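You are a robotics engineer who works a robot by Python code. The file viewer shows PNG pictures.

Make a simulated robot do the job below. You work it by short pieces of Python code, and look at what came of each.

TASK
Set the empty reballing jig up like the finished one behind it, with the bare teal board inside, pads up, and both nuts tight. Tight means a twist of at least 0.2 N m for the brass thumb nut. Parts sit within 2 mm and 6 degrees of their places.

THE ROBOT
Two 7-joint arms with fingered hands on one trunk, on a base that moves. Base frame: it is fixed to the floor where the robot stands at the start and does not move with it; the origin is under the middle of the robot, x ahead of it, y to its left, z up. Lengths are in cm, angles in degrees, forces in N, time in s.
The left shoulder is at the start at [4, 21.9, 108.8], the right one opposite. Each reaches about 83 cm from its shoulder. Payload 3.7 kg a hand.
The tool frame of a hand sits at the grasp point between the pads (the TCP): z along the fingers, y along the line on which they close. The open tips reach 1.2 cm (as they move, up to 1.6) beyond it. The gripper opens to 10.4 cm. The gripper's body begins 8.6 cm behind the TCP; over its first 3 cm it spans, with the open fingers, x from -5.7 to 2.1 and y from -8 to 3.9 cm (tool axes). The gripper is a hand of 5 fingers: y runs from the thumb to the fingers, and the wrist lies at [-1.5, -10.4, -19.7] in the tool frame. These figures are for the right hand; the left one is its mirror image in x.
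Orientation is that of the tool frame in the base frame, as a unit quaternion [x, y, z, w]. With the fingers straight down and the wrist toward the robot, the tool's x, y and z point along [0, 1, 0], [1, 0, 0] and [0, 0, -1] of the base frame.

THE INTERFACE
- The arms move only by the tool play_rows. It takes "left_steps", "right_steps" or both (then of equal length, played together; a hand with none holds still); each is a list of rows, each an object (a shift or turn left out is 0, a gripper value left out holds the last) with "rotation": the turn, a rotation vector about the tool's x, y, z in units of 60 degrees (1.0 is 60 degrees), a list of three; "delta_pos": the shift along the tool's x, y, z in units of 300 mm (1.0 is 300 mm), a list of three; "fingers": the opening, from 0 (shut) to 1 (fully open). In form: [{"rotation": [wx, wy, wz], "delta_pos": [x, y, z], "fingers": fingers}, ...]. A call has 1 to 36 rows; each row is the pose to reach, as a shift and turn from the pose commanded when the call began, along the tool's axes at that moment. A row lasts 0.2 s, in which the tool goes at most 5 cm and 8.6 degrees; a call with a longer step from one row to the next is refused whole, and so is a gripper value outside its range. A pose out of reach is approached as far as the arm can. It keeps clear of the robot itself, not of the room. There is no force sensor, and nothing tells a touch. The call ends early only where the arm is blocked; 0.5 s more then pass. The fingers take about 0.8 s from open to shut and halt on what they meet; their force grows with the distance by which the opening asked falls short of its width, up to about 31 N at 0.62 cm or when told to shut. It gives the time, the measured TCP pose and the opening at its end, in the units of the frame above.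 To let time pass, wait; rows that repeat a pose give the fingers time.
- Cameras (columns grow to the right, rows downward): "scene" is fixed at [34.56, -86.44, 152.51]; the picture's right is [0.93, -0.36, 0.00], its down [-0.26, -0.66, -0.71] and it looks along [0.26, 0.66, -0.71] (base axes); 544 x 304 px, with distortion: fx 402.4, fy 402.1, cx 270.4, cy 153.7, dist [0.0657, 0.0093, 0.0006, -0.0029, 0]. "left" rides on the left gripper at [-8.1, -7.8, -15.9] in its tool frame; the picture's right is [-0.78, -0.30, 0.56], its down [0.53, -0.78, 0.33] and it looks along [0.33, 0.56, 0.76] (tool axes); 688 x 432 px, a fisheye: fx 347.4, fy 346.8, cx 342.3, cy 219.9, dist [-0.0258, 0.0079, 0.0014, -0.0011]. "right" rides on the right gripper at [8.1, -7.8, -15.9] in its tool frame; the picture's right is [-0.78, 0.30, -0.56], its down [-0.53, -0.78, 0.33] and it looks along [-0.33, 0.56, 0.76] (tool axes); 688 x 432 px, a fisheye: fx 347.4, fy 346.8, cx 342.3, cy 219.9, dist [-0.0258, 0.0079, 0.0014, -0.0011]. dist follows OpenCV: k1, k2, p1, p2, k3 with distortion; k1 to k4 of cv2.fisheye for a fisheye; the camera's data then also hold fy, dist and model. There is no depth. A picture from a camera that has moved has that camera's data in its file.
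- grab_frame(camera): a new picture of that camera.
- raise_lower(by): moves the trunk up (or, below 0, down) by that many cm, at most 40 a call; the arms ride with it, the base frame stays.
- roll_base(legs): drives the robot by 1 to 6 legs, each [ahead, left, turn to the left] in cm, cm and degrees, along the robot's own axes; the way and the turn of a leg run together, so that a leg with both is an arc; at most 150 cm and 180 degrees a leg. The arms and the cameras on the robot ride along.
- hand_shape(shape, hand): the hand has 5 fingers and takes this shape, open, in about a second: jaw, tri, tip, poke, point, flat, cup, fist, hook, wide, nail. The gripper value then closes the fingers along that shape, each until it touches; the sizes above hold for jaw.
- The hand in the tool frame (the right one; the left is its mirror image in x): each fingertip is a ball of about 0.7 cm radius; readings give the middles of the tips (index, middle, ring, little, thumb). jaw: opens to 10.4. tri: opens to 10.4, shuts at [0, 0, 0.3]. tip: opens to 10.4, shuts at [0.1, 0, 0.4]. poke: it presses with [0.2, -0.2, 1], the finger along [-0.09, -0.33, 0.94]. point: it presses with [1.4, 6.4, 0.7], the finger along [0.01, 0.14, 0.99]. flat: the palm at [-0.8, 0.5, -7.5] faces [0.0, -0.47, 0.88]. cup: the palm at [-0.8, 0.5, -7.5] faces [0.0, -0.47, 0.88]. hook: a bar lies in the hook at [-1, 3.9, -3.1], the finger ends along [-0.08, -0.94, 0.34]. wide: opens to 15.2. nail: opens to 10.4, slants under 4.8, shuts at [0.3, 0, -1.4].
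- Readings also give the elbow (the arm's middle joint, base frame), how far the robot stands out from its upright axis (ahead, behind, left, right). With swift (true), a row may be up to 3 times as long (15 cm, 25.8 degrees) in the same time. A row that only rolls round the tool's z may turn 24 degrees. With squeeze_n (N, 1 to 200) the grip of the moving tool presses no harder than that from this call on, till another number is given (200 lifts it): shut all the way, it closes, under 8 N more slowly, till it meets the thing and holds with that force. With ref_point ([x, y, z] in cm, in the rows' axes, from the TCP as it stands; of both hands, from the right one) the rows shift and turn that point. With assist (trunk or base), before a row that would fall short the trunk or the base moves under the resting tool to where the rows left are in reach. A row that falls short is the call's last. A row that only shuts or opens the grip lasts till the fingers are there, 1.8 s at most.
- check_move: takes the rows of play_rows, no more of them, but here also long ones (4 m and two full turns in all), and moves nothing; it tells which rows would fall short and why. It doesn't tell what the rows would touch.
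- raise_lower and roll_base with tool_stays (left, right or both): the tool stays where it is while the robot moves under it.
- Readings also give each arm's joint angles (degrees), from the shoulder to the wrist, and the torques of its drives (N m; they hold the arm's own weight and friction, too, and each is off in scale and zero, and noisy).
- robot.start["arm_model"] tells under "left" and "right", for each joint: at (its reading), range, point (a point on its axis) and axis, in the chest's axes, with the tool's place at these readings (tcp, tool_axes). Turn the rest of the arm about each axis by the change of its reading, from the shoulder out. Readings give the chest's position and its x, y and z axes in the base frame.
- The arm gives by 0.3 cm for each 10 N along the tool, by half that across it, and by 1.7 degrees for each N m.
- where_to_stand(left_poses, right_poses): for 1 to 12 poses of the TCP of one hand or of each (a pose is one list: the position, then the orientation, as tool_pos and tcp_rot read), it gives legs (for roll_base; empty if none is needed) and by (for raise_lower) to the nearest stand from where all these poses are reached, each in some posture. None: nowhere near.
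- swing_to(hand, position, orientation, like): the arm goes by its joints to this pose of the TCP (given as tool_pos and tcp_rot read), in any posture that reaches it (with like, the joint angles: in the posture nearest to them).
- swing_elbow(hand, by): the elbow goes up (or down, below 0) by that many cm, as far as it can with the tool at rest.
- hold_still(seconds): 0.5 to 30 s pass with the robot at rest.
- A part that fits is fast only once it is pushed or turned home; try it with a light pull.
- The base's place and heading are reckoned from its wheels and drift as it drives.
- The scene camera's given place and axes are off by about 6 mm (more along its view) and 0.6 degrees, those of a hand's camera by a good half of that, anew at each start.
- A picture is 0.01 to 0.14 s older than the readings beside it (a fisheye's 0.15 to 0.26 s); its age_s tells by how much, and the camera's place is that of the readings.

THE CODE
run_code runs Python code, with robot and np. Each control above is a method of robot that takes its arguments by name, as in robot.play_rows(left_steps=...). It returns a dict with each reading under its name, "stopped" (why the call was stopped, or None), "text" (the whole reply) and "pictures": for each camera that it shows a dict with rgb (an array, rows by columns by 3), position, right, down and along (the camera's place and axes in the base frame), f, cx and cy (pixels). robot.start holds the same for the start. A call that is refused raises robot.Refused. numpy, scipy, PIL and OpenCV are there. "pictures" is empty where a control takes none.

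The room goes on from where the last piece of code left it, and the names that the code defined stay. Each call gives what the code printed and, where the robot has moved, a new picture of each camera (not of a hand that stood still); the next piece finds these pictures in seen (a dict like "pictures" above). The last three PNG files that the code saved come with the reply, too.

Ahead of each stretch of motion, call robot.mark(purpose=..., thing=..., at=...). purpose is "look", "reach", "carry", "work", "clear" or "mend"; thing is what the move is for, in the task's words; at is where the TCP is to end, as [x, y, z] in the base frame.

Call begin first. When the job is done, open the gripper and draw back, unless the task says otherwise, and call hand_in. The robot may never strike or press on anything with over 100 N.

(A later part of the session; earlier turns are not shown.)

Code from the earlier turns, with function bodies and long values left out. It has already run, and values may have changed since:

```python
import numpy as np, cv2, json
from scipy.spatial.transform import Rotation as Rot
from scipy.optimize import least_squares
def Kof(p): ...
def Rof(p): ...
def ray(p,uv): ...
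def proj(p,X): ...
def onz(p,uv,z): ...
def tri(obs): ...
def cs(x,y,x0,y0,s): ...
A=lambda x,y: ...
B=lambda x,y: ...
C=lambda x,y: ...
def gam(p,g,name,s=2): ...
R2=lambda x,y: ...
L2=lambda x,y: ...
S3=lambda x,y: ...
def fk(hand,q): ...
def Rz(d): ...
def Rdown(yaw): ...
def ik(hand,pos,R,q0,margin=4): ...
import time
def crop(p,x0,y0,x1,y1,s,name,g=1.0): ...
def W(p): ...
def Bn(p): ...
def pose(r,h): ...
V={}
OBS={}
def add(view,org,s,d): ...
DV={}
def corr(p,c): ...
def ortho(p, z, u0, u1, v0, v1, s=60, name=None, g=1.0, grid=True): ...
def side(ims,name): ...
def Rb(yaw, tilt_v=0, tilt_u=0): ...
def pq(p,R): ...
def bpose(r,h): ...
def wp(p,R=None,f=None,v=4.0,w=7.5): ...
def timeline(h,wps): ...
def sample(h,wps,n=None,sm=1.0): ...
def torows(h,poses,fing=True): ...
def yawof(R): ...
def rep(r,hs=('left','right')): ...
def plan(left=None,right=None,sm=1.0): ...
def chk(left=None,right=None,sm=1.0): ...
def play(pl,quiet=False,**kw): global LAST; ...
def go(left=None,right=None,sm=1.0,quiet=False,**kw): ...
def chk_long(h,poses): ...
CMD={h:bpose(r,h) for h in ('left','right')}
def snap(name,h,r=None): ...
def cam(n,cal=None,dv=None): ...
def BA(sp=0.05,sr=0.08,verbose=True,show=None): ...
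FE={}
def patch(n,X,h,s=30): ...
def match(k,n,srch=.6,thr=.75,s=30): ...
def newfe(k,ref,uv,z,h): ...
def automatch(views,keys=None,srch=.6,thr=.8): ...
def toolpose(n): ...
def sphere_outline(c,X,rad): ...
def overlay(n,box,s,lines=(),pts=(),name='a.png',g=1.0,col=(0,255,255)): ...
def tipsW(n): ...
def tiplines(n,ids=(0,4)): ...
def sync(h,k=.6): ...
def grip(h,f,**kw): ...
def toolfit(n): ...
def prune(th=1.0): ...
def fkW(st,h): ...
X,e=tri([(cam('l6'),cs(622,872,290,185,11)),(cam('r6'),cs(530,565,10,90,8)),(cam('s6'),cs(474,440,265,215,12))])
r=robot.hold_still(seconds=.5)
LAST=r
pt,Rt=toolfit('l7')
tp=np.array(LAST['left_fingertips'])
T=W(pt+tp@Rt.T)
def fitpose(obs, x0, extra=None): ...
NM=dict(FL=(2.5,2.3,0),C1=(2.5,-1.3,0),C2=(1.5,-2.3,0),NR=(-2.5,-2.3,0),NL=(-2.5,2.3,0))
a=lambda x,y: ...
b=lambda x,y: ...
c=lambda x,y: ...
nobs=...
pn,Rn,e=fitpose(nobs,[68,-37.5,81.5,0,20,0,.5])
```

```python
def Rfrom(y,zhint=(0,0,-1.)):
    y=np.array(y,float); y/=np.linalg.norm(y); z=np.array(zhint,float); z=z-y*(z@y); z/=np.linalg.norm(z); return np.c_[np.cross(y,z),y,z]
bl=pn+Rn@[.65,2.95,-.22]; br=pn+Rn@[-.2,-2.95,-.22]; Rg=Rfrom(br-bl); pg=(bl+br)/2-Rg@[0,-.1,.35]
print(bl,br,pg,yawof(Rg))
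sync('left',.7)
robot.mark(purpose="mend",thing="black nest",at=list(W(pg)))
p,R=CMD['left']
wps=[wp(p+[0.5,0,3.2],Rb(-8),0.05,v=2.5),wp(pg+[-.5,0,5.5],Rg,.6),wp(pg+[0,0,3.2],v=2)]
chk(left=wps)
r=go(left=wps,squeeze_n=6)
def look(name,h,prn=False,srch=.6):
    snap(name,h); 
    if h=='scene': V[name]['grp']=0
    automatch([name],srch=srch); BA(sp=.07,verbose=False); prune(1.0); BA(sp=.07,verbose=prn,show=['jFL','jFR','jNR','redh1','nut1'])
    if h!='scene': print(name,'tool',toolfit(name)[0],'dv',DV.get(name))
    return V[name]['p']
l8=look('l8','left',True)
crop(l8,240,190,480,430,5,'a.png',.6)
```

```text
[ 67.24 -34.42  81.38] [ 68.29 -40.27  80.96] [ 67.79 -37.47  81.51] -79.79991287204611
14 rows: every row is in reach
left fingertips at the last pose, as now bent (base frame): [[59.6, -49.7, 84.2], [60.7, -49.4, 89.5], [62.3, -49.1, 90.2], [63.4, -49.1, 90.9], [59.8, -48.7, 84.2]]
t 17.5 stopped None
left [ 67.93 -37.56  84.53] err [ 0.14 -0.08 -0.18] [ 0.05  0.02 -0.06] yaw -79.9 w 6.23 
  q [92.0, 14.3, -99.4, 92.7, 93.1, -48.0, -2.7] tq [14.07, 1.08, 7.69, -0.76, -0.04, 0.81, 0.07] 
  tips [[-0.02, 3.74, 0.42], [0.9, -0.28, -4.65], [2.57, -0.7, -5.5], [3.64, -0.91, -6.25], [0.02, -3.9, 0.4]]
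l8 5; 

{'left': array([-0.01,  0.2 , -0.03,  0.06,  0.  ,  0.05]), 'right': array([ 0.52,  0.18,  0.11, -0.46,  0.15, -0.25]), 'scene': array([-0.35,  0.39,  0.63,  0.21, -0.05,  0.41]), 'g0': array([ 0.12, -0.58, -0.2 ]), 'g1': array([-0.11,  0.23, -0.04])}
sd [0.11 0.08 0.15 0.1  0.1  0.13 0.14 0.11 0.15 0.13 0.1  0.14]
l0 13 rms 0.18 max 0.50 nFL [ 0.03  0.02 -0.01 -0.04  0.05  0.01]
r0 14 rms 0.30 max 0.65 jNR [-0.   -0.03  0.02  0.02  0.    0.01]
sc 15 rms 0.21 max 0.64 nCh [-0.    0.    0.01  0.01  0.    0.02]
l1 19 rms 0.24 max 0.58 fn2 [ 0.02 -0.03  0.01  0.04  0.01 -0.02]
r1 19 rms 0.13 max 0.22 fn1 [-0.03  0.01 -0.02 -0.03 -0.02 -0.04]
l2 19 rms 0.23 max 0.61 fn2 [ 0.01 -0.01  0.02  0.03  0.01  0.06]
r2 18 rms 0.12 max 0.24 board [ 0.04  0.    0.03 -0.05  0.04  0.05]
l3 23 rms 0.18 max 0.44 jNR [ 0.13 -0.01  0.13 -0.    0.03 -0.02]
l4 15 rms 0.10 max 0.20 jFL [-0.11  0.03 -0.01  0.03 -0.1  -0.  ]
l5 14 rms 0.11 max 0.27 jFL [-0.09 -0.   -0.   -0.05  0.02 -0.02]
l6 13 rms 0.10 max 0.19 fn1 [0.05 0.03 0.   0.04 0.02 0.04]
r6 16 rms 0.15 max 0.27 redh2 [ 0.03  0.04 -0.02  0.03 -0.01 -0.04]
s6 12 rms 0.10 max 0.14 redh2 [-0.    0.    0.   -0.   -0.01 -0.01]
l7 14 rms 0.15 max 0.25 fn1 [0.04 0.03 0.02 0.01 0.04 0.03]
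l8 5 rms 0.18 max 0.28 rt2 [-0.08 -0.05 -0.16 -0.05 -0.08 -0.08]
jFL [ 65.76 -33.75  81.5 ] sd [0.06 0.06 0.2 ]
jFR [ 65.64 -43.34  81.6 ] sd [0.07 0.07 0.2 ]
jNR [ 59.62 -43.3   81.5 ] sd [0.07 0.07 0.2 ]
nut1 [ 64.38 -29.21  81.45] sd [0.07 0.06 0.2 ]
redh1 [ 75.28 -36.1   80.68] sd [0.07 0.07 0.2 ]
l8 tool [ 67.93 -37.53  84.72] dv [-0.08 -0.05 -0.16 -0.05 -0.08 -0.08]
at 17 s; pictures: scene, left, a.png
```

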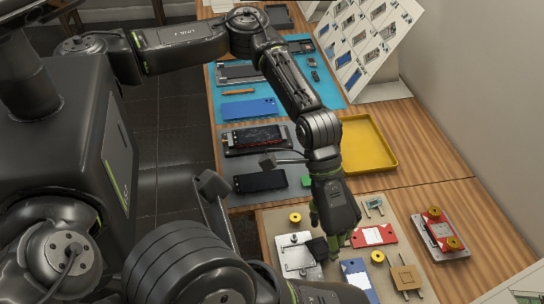

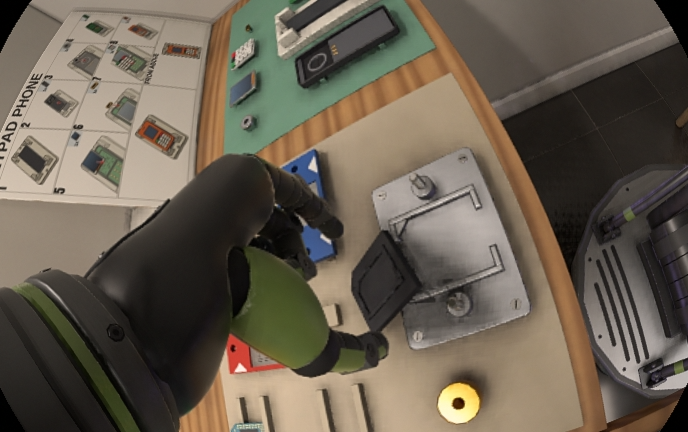

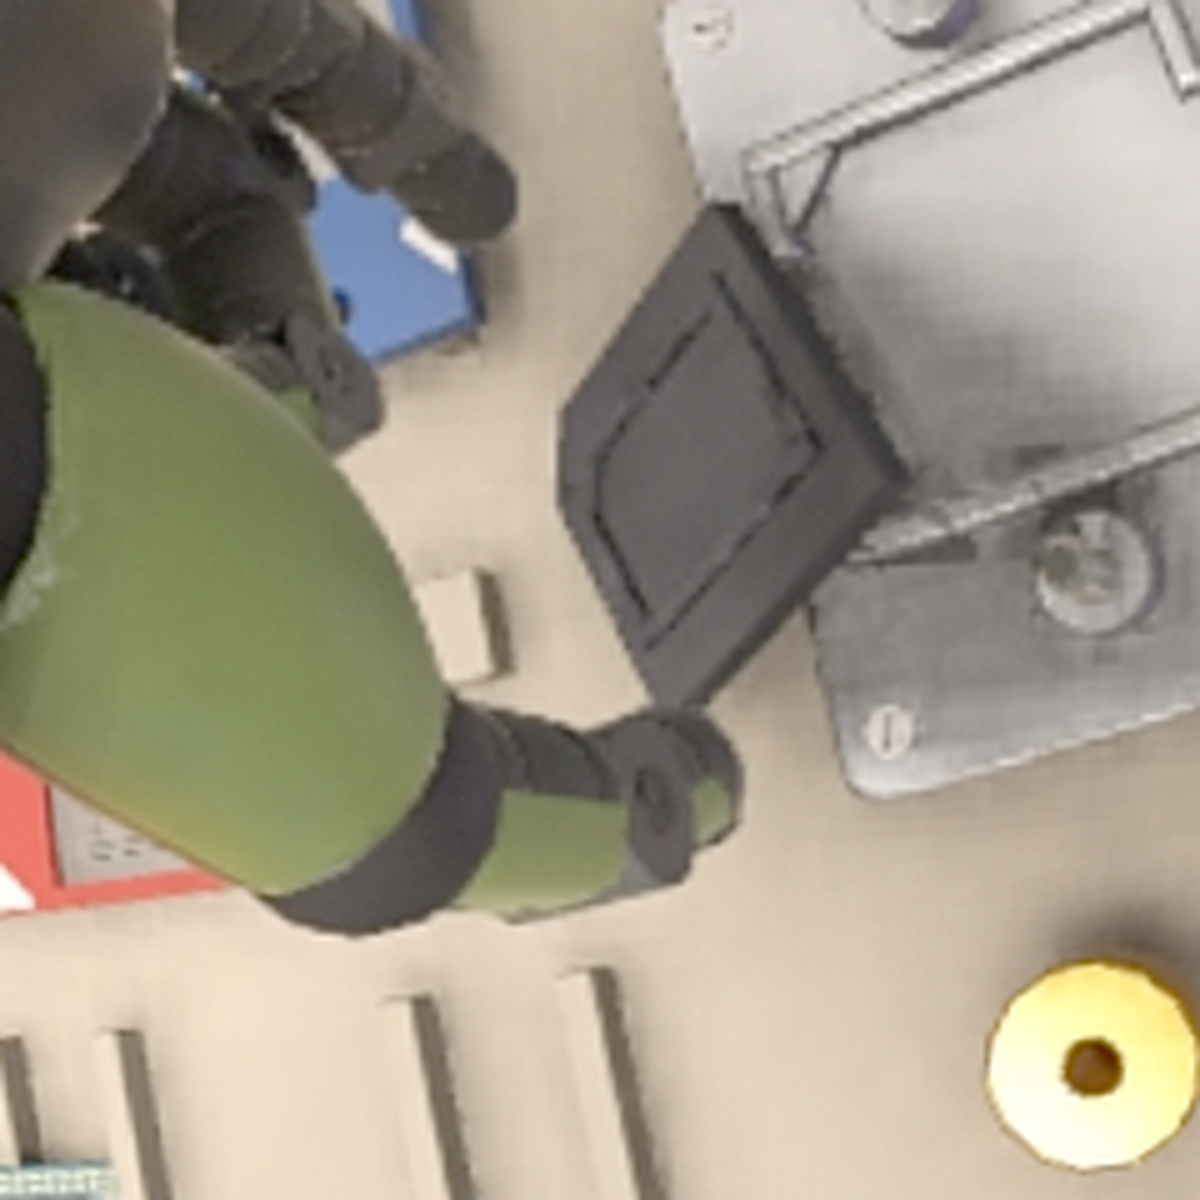

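```python
time.sleep(.6); l8b=robot.grab_frame(camera='left')['pictures']['left']
print(np.abs(l8b['rgb'].astype(float)-l8['rgb']).mean(), l8b['position'],l8['position'],cv2.phaseCorrelate(l8['rgb'][130:360,370:540,1].astype(np.float32),l8b['rgb'][130:360,370:540,1].astype(np.float32)))
newfe('jNL','l8',(517.5,303.5),81.5,.45); newfe('mat_d','l8',(451,72),80.1,1.); newfe('gmat2','l8',(436,50),80.1,1.); newfe('ring','l8',(317,62),81.3,1.8)
newfe('st1','l8',cs(585,975,240,190,5),80.9,.35);newfe('st2','l8',cs(405,1000,240,190,5),80.9,.35)
newfe('mat_a','r2',proj(cam('r2'),W([57.6,-25.2,80.1]))[0],80.1,1.)
for k in ('st1','st2'): FE.pop(k); OBS.pop(('l8',k))
VS=['l0','r0','sc','l1','r1','l2','r2','l3','l4','l5','l6','r6','s6','l7','l8']
automatch(VS,keys=['jNL','mat_d','gmat2','ring'],srch=.8); FE.pop('mat_a'); OBS.pop(('r2','mat_a'))
OBS.pop(('l8','rt2'),None)
BA(sp=.07,verbose=False); prune(.9); BA(sp=.07,show=['jFL','jFR','jNR','jNL','mat_d','gmat2','mat_c','ring'])
print([k for v,k in OBS if v=='l8'])
d=lambda x,y:cs(x,y,240,190,5)
nobs2=nobs+[('l8',NM['NR'],d(712,203)),('l8',NM['C2'],d(560,412)),('l8',NM['C1'],d(558,500)),('l8',NM['NL'],d(892,485)),('l8',lambda e:np.array([-2.5,-2.3,-e[0]]),d(738,205)),('l8',lambda e:np.array([-2.5,2.3,-e[0]]),d(912,478))]
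pn,Rn,e=fitpose(nobs2,[68,-37.5,81.5,0,20,20,.5])
def nestlines(n,p,R,t=.45):
    P=np.array([NM[k] for k in ('FL','C1','C2','NR','NL','FL')]); pk=np.array([[1.9,1.25,0],[1.9,-1.25,0],[-1.9,-1.25,0],[-1.9,1.25,0],[1.9,1.25,0]])
    return [proj(cam(n),W(p+Q@R.T)) for Q in (P,P-[0,0,t],pk)]
overlay('l8',(330,210,450,350),8,nestlines('l8',pn,Rn),name='a.png',g=.6)
for k,m in NM.items(): print(k,pn+Rn@m,pn+Rn@(np.array(m)-[0,0,e[0]]))
```

```text
12.736251300961815 [ 51.75 -42.68 101.03] [ 51.75 -42.68 101.03] ((-0.008076584083468674, -0.0013215658456431356), 0.9970029153647246)
l0 1; r0 0; sc 0; l1 3; r1 3; l2 3; r2 3; l3 0; l4 0; l5 0; l6 3; r6 3; s6 0; l7 3; l8 0; 

{'left': array([-0.  ,  0.2 , -0.05,  0.08, -0.01,  0.05]), 'right': array([ 0.52,  0.2 ,  0.12, -0.42,  0.15, -0.23]), 'scene': array([-0.38,  0.41,  0.63,  0.22, -0.02,  0.4 ]), 'g0': array([ 0.1 , -0.57, -0.18]), 'g1': array([-0.12,  0.23, -0.03])}
sd [0.11 0.08 0.15 0.1  0.09 0.13 0.13 0.11 0.15 0.13 0.1  0.14]
l0 14 rms 0.18 max 0.50 nFL [ 0.03  0.02 -0.01 -0.04  0.04  0.01]
r0 14 rms 0.30 max 0.63 jNR [ 0.   -0.04  0.01  0.02  0.01  0.01]
sc 15 rms 0.21 max 0.64 nCh [-0.    0.    0.01  0.01  0.    0.02]
l1 22 rms 0.22 max 0.59 fn2 [ 0.02 -0.02  0.01  0.04  0.01 -0.01]
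r1 22 rms 0.14 max 0.24 fn1 [-0.02  0.   -0.02 -0.03 -0.02 -0.05]
l2 22 rms 0.21 max 0.61 fn2 [ 0.01 -0.    0.02  0.02  0.01  0.06]
r2 21 rms 0.12 max 0.24 board [ 0.03  0.    0.04 -0.05  0.03  0.06]
l3 23 rms 0.18 max 0.42 jNR [ 0.12 -0.01  0.12 -0.01  0.04 -0.02]
l4 15 rms 0.10 max 0.20 jFL [-0.11  0.03 -0.02  0.03 -0.1  -0.01]
l5 14 rms 0.11 max 0.26 jFL [-0.1  -0.   -0.01 -0.06  0.02 -0.02]
l6 16 rms 0.10 max 0.20 fn1 [0.06 0.02 0.01 0.03 0.02 0.03]
r6 19 rms 0.14 max 0.27 redh2 [ 0.03  0.05 -0.02  0.04 -0.01 -0.04]
s6 12 rms 0.10 max 0.15 blueh1 [-0.    0.    0.   -0.   -0.   -0.01]
l7 17 rms 0.14 max 0.26 fn1 [0.05 0.03 0.03 0.01 0.03 0.02]
l8 8 rms 0.19 max 0.30 redh2 [-0.08 -0.04 -0.16 -0.01 -0.07 -0.05]
gmat2 [ 57.39 -54.86  79.94] sd [0.08 0.08 0.2 ]
jFL [ 65.75 -33.76  81.51] sd [0.06 0.06 0.2 ]
jFR [ 65.63 -43.35  81.61] sd [0.06 0.07 0.2 ]
jNL [ 59.62 -33.62  81.54] sd [0.06 0.07 0.21]
jNR [ 59.6  -43.31  81.51] sd [0.06 0.07 0.19]
mat_c [ 85.57 -51.98  80.1 ] sd [0.1  0.09 0.2 ]
mat_d [ 57.33 -51.64  80.06] sd [0.07 0.07 0.2 ]
ring [ 68.01 -60.66  81.26] sd [0.09 0.08 0.2 ]
['nut1', 'redh2', 'bt2', 'jNR', 'jNL', 'mat_d', 'gmat2', 'ring']
pose [ 67.46 -37.68  81.61   3.48  22.9   19.03   0.41] res 2.18 0.73
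FL [ 68.93 -34.69  80.96] [ 68.77 -34.69  80.58]
C1 [ 70.03 -38.09  80.52] [ 69.87 -38.09  80.14]
C2 [ 69.47 -39.36  80.77] [ 69.3  -39.36  80.39]
NR [ 65.99 -40.68  82.26] [ 65.83 -40.68  81.88]
NL [ 64.59 -36.33  82.82] [ 64.43 -36.34  82.44]
at 17 s; pictures: a.png
```

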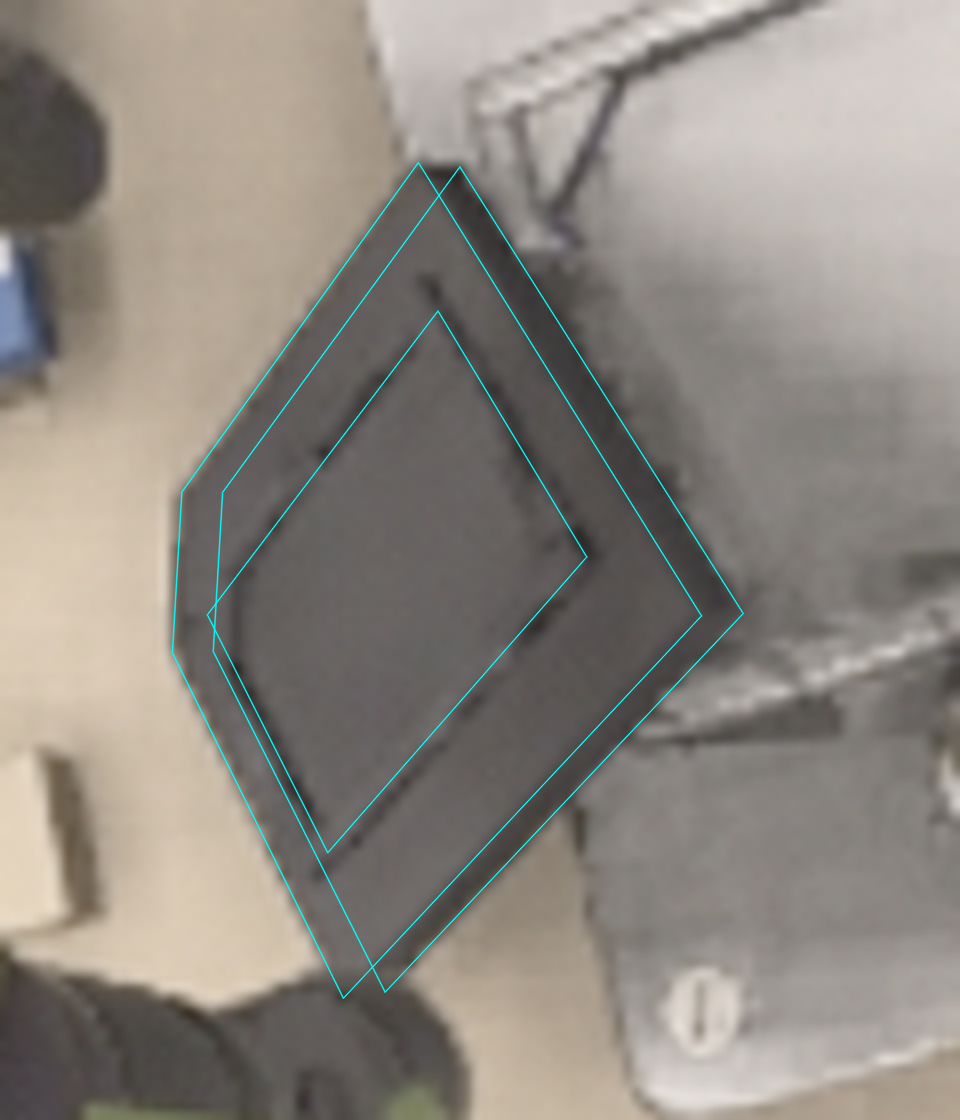

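```python
def resync(h,n,k=1.):
    p,R=toolfit(n); p0,Ra=CMD[h]
    CMD[h]=(p0+k*(p-p0),Rot.from_rotvec(k*Rot.from_matrix(R@Ra.T).as_rotvec()).as_matrix()@Ra)
resync('left','l8',.8)
bl=pn+Rn@[.9,2.95,-.3]; br=pn+Rn@[-.1,-2.95,-.3]; Rg=Rfrom(br-bl); pg=(bl+br)/2-Rg@[0,-.15,.38]
print(bl,br,pg,yawof(Rg))
robot.mark(purpose="mend",thing="black nest",at=list(W(pg)))
r=go(left=[wp(pg+[0,0,1.3],Rg,.54,v=1.3),wp(pg,v=.8)])
l9=look('l9','left')
overlay('l9',(270,190,440,380),6,nestlines('l9',pn,Rn)+tiplines('l9'),name='a.png',g=.6)
pt,Rt=toolfit('l9'); print('tips in nest frame',(pt+np.array(LAST['left_fingertips'])[[0,4]]@Rt.T-pn)@Rn)
```

```text
[ 67.23 -34.6   81.36] [ 68.16 -40.5   81.01] [ 67.72 -37.72  81.56] -81.01160025508428
t 18.8 stopped None
left [ 67.77 -37.82  81.75] err [ 0.05 -0.1   0.19] [ 0.08 -0.17 -0.11] yaw -81.1 w 5.55 
  q [89.7, 13.8, -101.9, 91.9, 91.4, -44.4, -4.0] tq [12.04, 0.37, 6.3, -0.41, 0.05, 0.47, 0.07] 
  tips [[0.02, 3.42, 0.41], [0.93, -0.42, -4.66], [2.49, -0.63, -5.6], [3.64, -0.91, -6.25], [0.05, -3.66, 0.25]]
l9 7; 

l9 tool [ 67.74 -37.79  81.63] dv [ 0.08  0.02  0.07 -0.08  0.04  0.02]
tips in nest frame [[-0.2  -3.58 -0.25]
 [ 0.96  3.4  -0.07]]
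at 19 s; pictures: scene, left, a.png
```

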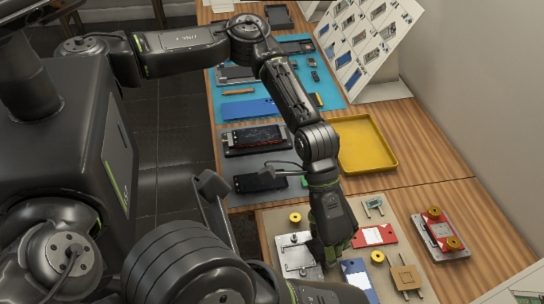

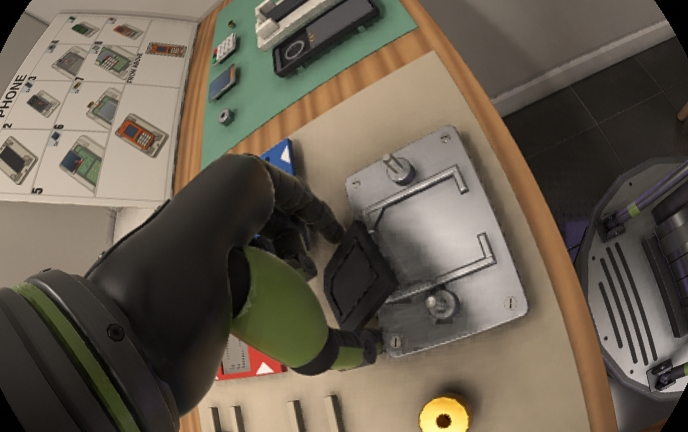

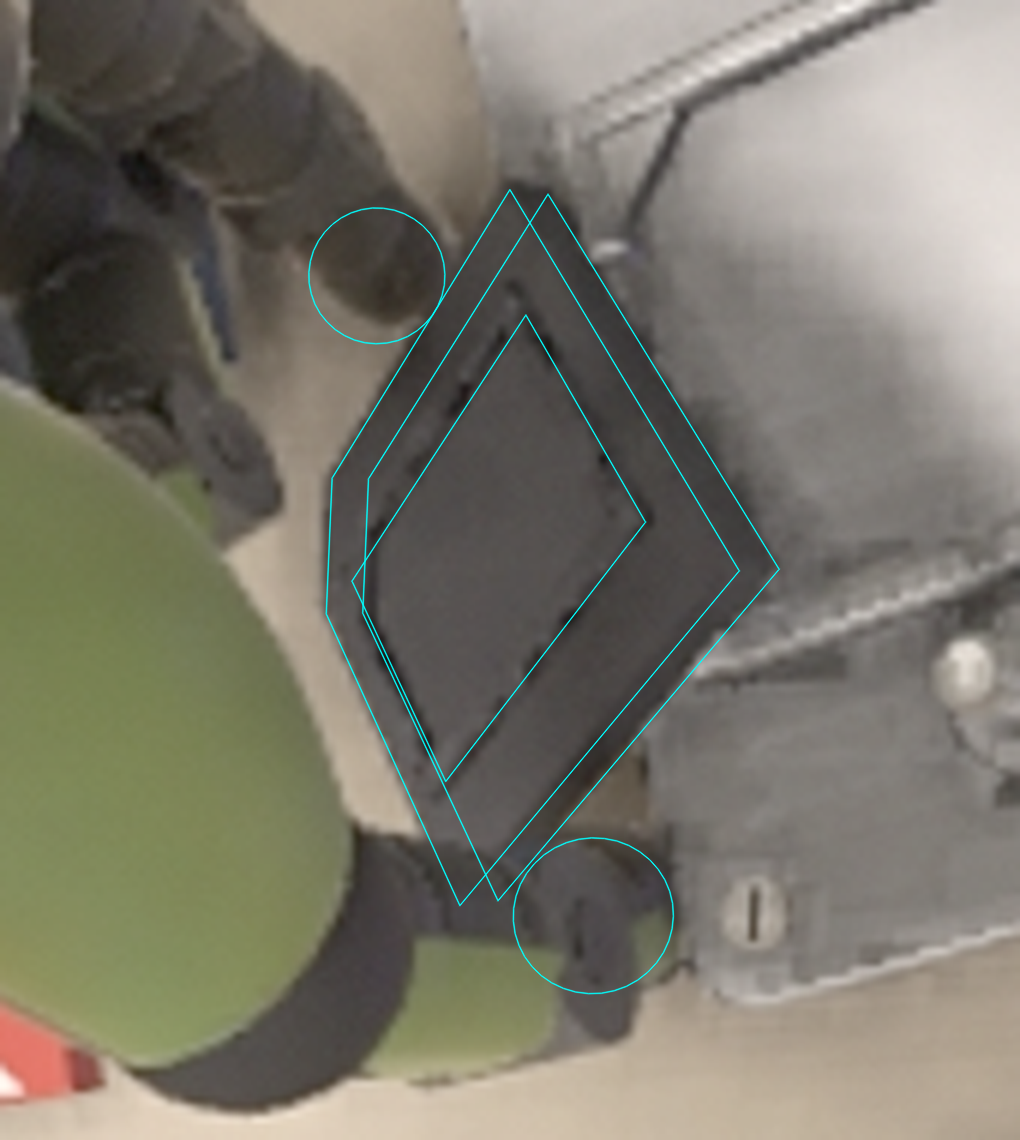

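```python
p,R=CMD['left']; p=p+[.1,0.05,-.12]
r=play({'left':[(p,R,.54),(p,R,0.0)]},squeeze_n=6)
l10=look('l10','left')
overlay('l10',(270,190,440,380),6,nestlines('l10',pn,Rn)+tiplines('l10'),name='a.png',g=.6)
pt,Rt=toolfit('l10'); print('tips in nest frame',(pt+np.array(LAST['left_fingertips'])[[0,4]]@Rt.T-pn)@Rn)
```

```text
t 20.3 stopped None
left [ 67.88 -37.85  81.47] err [ 0.06 -0.18  0.03] [-0.37 -0.24 -0.23] yaw -81.2 w 4.48 
  q [89.5, 13.9, -101.8, 92.0, 91.2, -44.0, -4.1] tq [12.19, 1.49, 5.37, -0.65, -0.14, -0.2, 0.07] 
  tips [[0.01, 3.05, 0.44], [0.92, -0.31, -4.76], [2.49, -0.63, -5.6], [3.64, -0.81, -6.3], [-0.03, -2.81, 0.31]]
l10 7; 

l10 tool [ 67.83 -37.9   81.57] dv [-0.03 -0.06 -0.08  0.1   0.03  0.11]
tips in nest frame [[-0.1  -3.36 -0.28]
 [ 0.85  2.42 -0.2 ]]
at 20 s; pictures: scene, left, a.png
```

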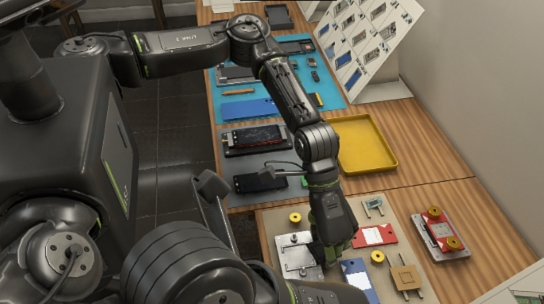

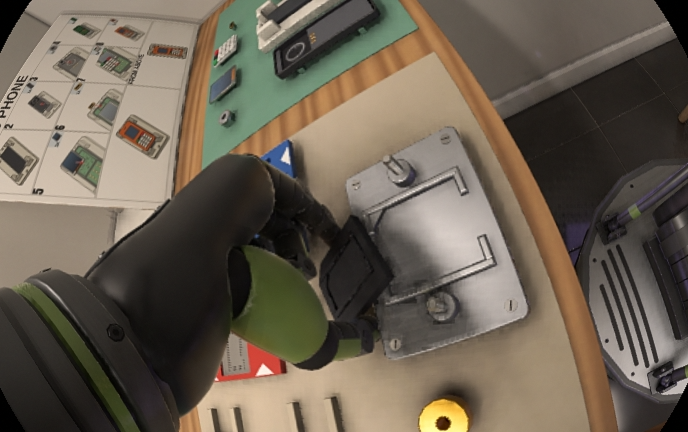

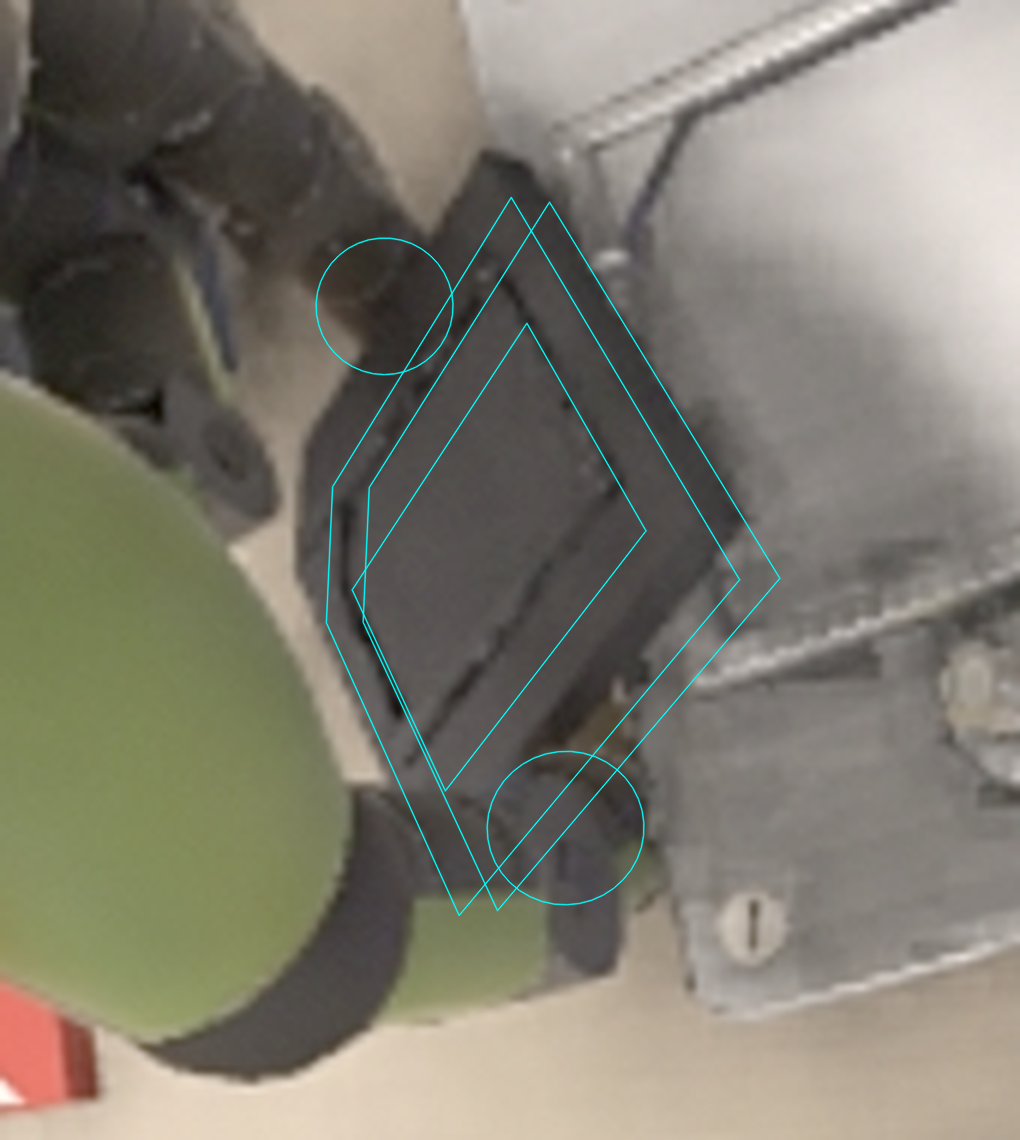

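```python
robot.mark(purpose="carry",thing="black nest",at=list(W([67.5,-38,84])))
p,R=CMD['left']
r=go(left=[wp(p+[0.1,0,1.0],v=.7),wp(p+[-.2,-.2,2.6],v=.9)])
l11=look('l11','left'); r11=look('r11','right'); s11=look('s11','scene')
crop(l11,290,190,420,360,7,'a.png',.55); crop(r11,40,100,130,190,11,'b.png',.6); crop(s11,285,215,355,280,14,'c.png',.6)
```

```text
t 21.8 stopped None
left [ 67.71 -37.77  83.83] err [ 0.09  0.1  -0.21] [ 0.29 -0.02  0.  ] yaw -81.0 w 4.14 
  q [91.7, 14.0, -100.0, 92.9, 92.8, -46.9, -3.2] tq [14.79, 1.02, 7.8, -0.95, -0.02, 0.84, 0.16] 
  tips [[0.02, 3.06, 0.4], [0.96, -0.16, -5.91], [2.44, -0.54, -6.57], [3.73, -0.6, -7.1], [-0.03, -2.81, 0.31]]
l11 9; 

l11 tool [ 67.85 -37.84  83.7 ] dv [-0.05  0.03  0.19  0.01 -0.02  0.05]
r11 17; 

r11 tool [ 57.57 -64.53 108.74] dv [ 0.01  0.02 -0.02  0.04  0.   -0.04]
s11 12;
at 22 s; pictures: scene, left, a.png, b.png, c.png
```

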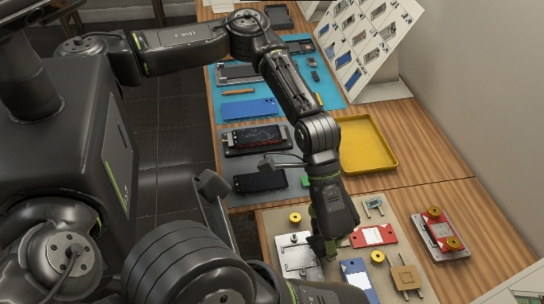

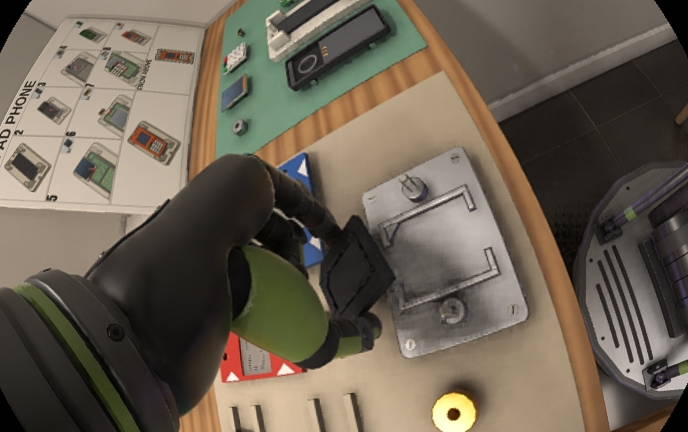

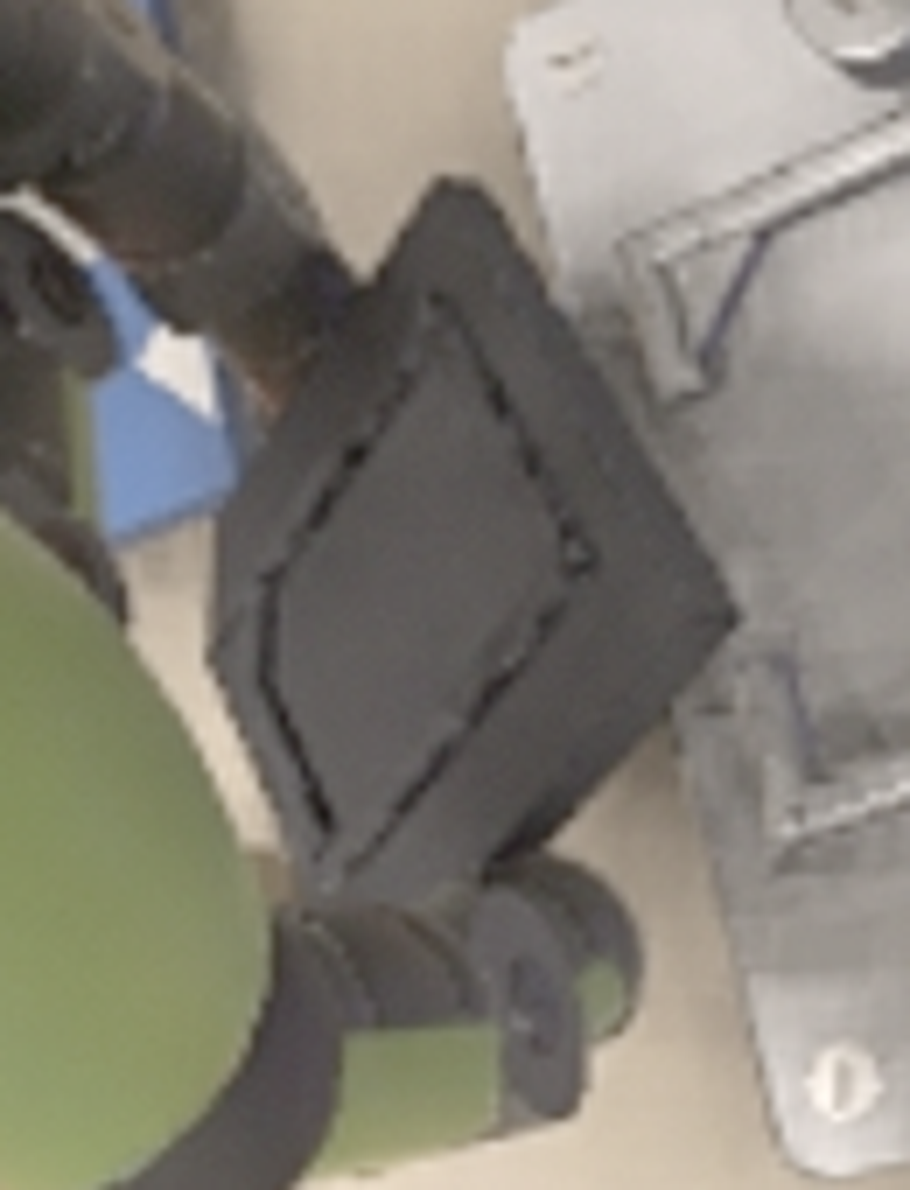

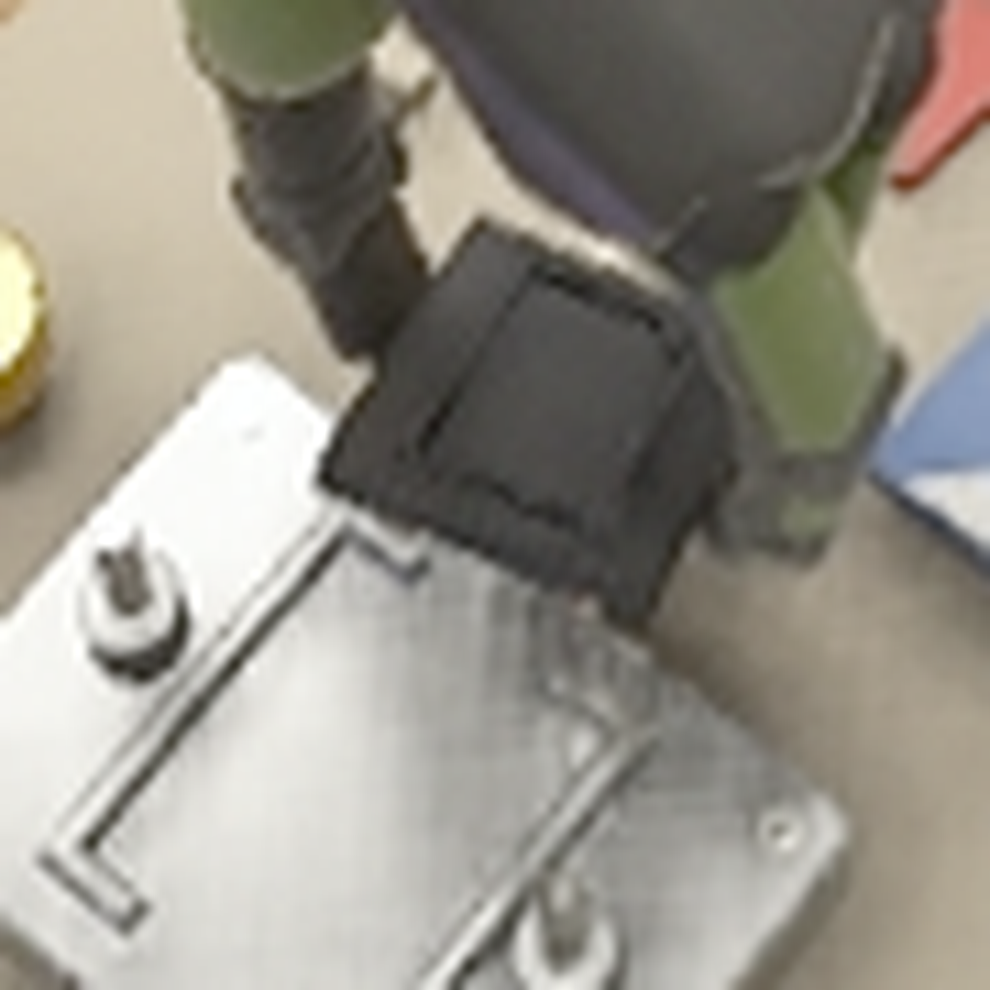

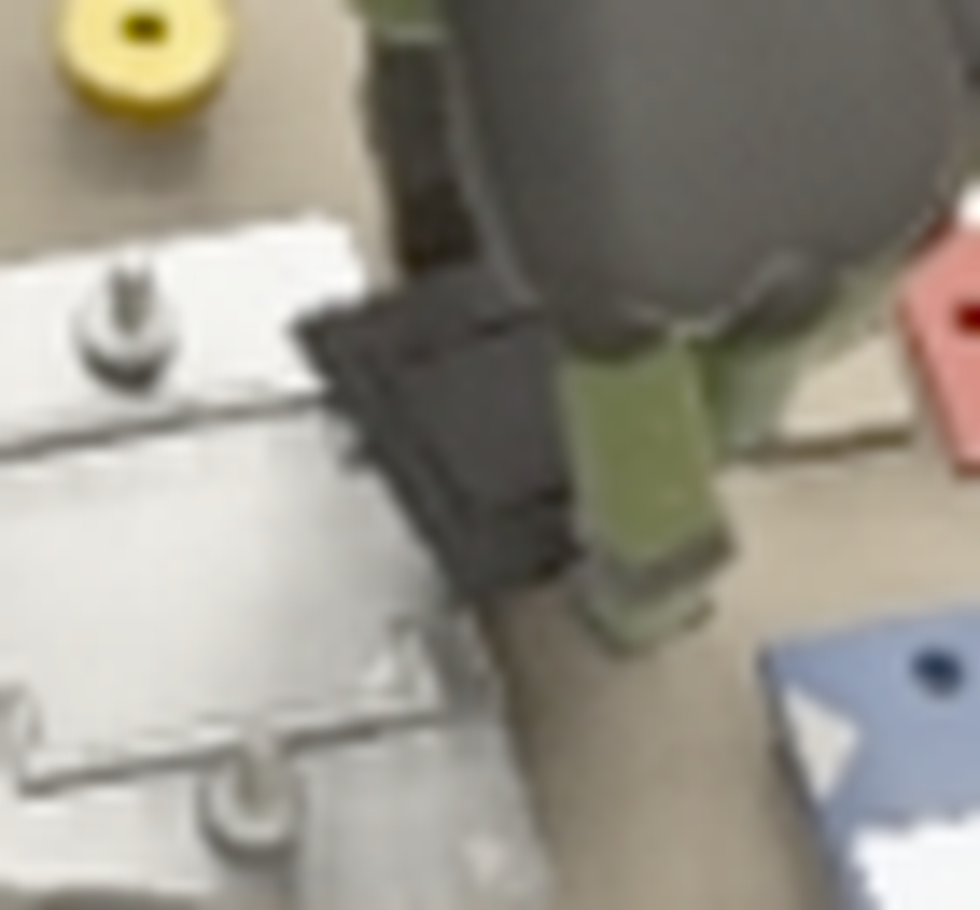

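```python
a=lambda x,y:cs(x,y,290,190,7); b=lambda x,y:cs(x,y,40,100,11); c=lambda x,y:cs(x,y,285,215,14)
bot=lambda k:np.array(NM[k])-[0,0,.43]
o=[('l11',NM['NR'],a(442,176)),('l11',bot('NR'),a(478,182)),('l11',bot('NL'),a(742,620)),('l11',NM['C1'],a(208,660)),('l11',NM['C2'],a(217,520)),
('r11',NM['FL'],b(484,216)),('r11',bot('NL'),b(318,485)),('r11',bot('NR'),b(645,640)),('s11',NM['NL'],c(292,322)),('s11',bot('NR'),c(472,605))]
pn,Rn,_=fitpose(o,[67.8,-38,84,0,20,20])
def edgefit(views,edges,p,R,iters=3,srch=2.5,prior=None,verbose=True):
    # edges: {view:[(A,B,t0,t1,polarity)]}; refine pose on intensity edges
    x=np.zeros(6)
    for it in range(iters):
        M=[]
        for n in views:
            c=cam(n); g=cv2.GaussianBlur(np.log(c['rgb'].astype(np.float32)+12),(0,0),.6)
            for A,B,t0,t1 in edges[n]:
                A,B=np.array(A,float),np.array(B,float); L=np.linalg.norm(B-A)
                for t in np.linspace(t0,t1,max(3,int(L*(t1-t0)/.2))):
                    m=A+(B-A)*t; u=proj(c,W(p+np.array([m,m+(B-A)/L*.05])@R.T)); d=u[1]-u[0]; d/=np.linalg.norm(d); nn=np.array([-d[1],d[0]])
                    ss=np.arange(-srch-.5,srch+.51,.1); q=(u[0]+np.outer(ss,nn)).astype(np.float32)
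                    v=np.mean([cv2.remap(g,(q[None,:,0]+k*d[0]).astype(np.float32),(q[None,:,1]+k*d[1]).astype(np.float32),cv2.INTER_CUBIC)[0] for k in (-1,0,1)],0)
                    gr=np.linalg.norm(v[10:]-v[:-10],axis=1); i=gr.argmax()
                    if gr[i]>.15 and 0<i<len(gr)-1: M.append((n,m,u[0]+nn*ss[5+i],nn))
        cams={n:cam(n) for n in views}
        def f(x):
            Rr=Rot.from_rotvec(np.radians(x[3:])).as_matrix()@R; r=[]
            for n in views:
                mm=[k for k in M if k[0]==n]
                if mm: r.append(((proj(cams[n],W(p+x[:3]+np.array([k[1] for k in mm])@Rr.T))-np.array([k[2] for k in mm]))*np.array([k[3] for k in mm])).sum(1))
            if prior is not None: r.append(x/np.array(prior))
            return np.concatenate(r)
        s=least_squares(f,np.zeros(6),loss='soft_l1',f_scale=.4); p=p+s.x[:3]; R=Rot.from_rotvec(np.radians(s.x[3:])).as_matrix()@R; srch=max(1.5,srch*.7)
    if verbose: print('edgefit',len(M),'rms %.2f'%np.sqrt((s.fun**2).mean()),p,Rot.from_matrix(R).as_euler('xyz',degrees=True))
    return p,R
E={'l11':[(bot('NR'),bot('NL'),.05,.95),(bot('NL'),bot('FL'),.05,.5),(NM['C2'],NM['C1'],.15,.85),(NM['C1'],NM['FL'],.05,.55),(NM['NR'],NM['C2'],.03,.22)],
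'r11':[(NM['NL'],NM['FL'],.05,.35),(NM['NL'],NM['FL'],.82,.97),(bot('NL'),bot('NR'),.05,.9),(bot('NR'),bot('C2'),.05,.5)],
's11':[(NM['NL'],NM['FL'],.05,.35),(bot('NL'),bot('NR'),.1,.9),(bot('NR'),bot('C2'),.1,.5)]}
pn,Rn=edgefit(list(E),E,pn,Rn)
pt,Rt=toolfit('l11'); tp=np.array(LAST['left_fingertips'])
print('tips in nest frame',(pt+tp[[0,4]]@Rt.T-pn)@Rn)
overlay('l11',(290,190,420,360),7,nestlines('l11',pn,Rn)+tiplines('l11'),name='a.png',g=.55)
overlay('r11',(40,100,130,190),11,nestlines('r11',pn,Rn),name='b.png',g=.6)
ortho(cam('l11'),81.85,58.5,67,-44.5,-32,110,name='c.png')
```

```text
pose [ 67.48 -38.26  83.9    3.61  20.75  18.18] res 1.55 0.6
edgefit 117 rms 0.30 [ 67.43 -38.25  83.96] [ 6.37 19.84 19.26]
tips in nest frame [[ 0.29 -2.81 -0.49]
 [ 1.07  3.01 -0.36]]
at 22 s; pictures: a.png, b.png, c.png
```

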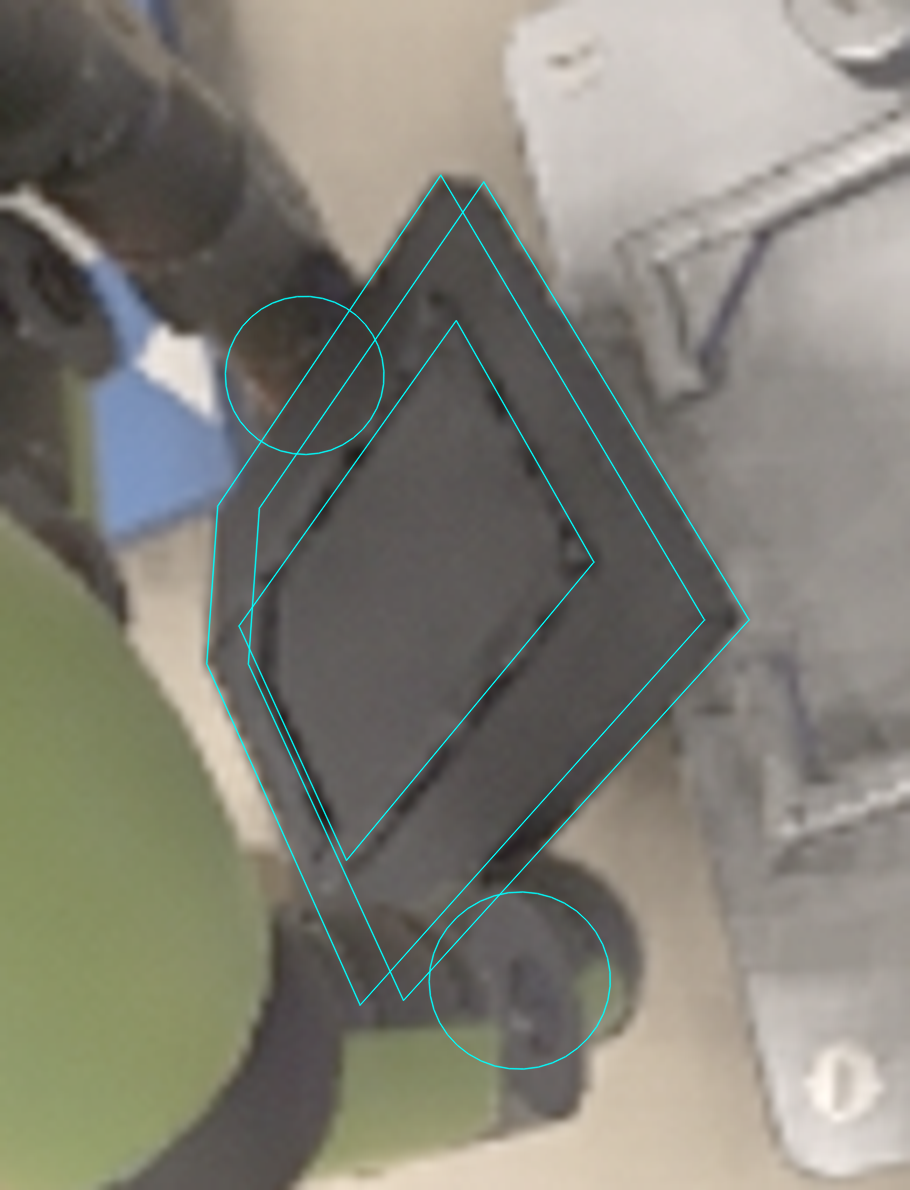

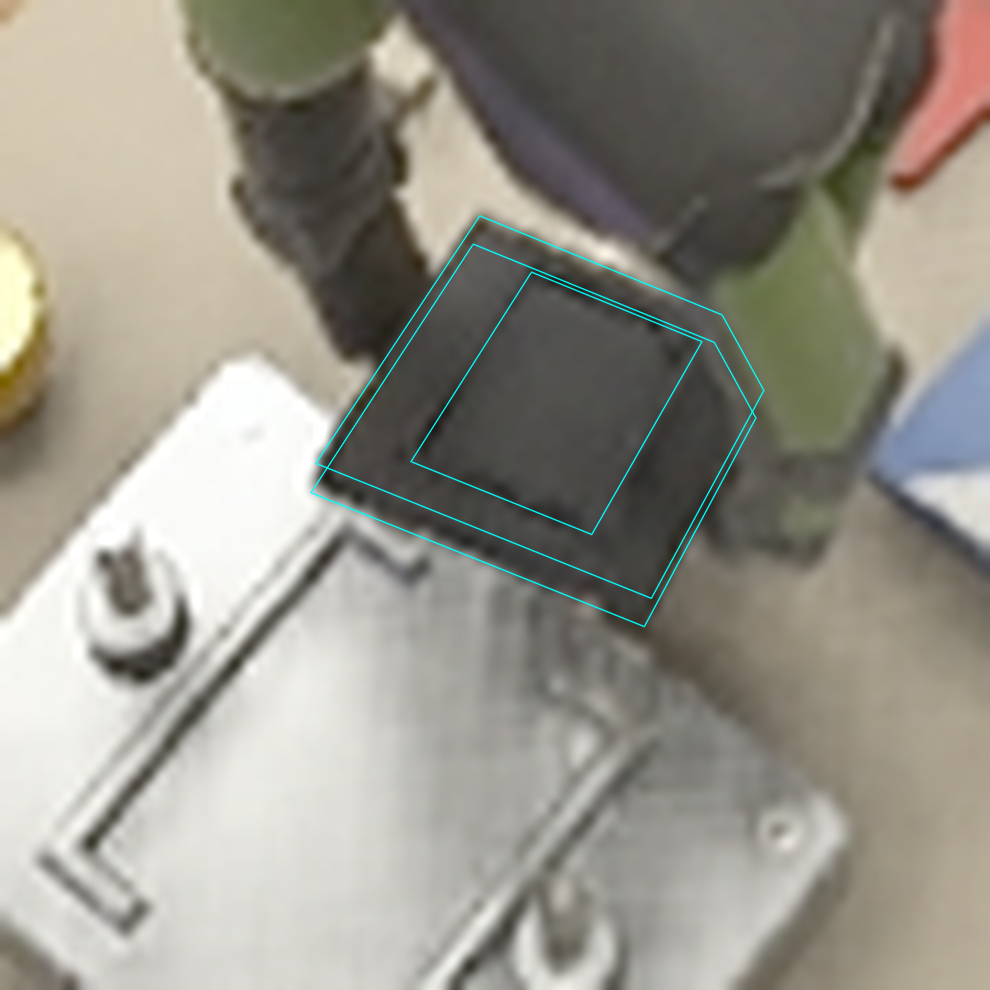

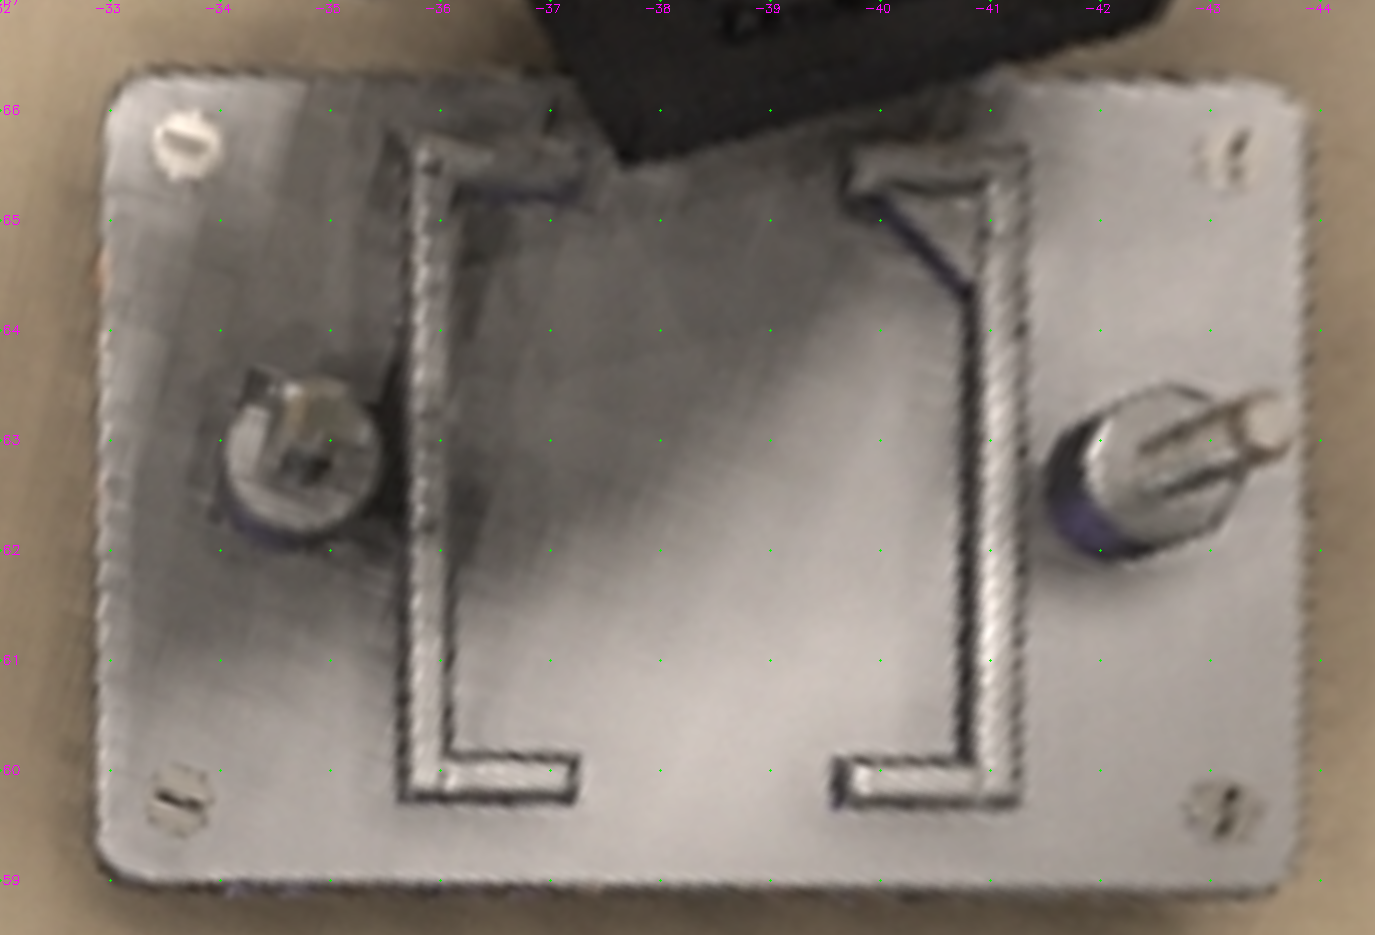

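```python
HN=(Rt.T@(pn-pt),Rt.T@Rn)   # nest in the tool frame
side([ortho(cam(n),80.95,69,76,-34,-25,80) for n in ('l8','r6')],'a.png')
```

```text
at 22 s; pictures: a.png
```

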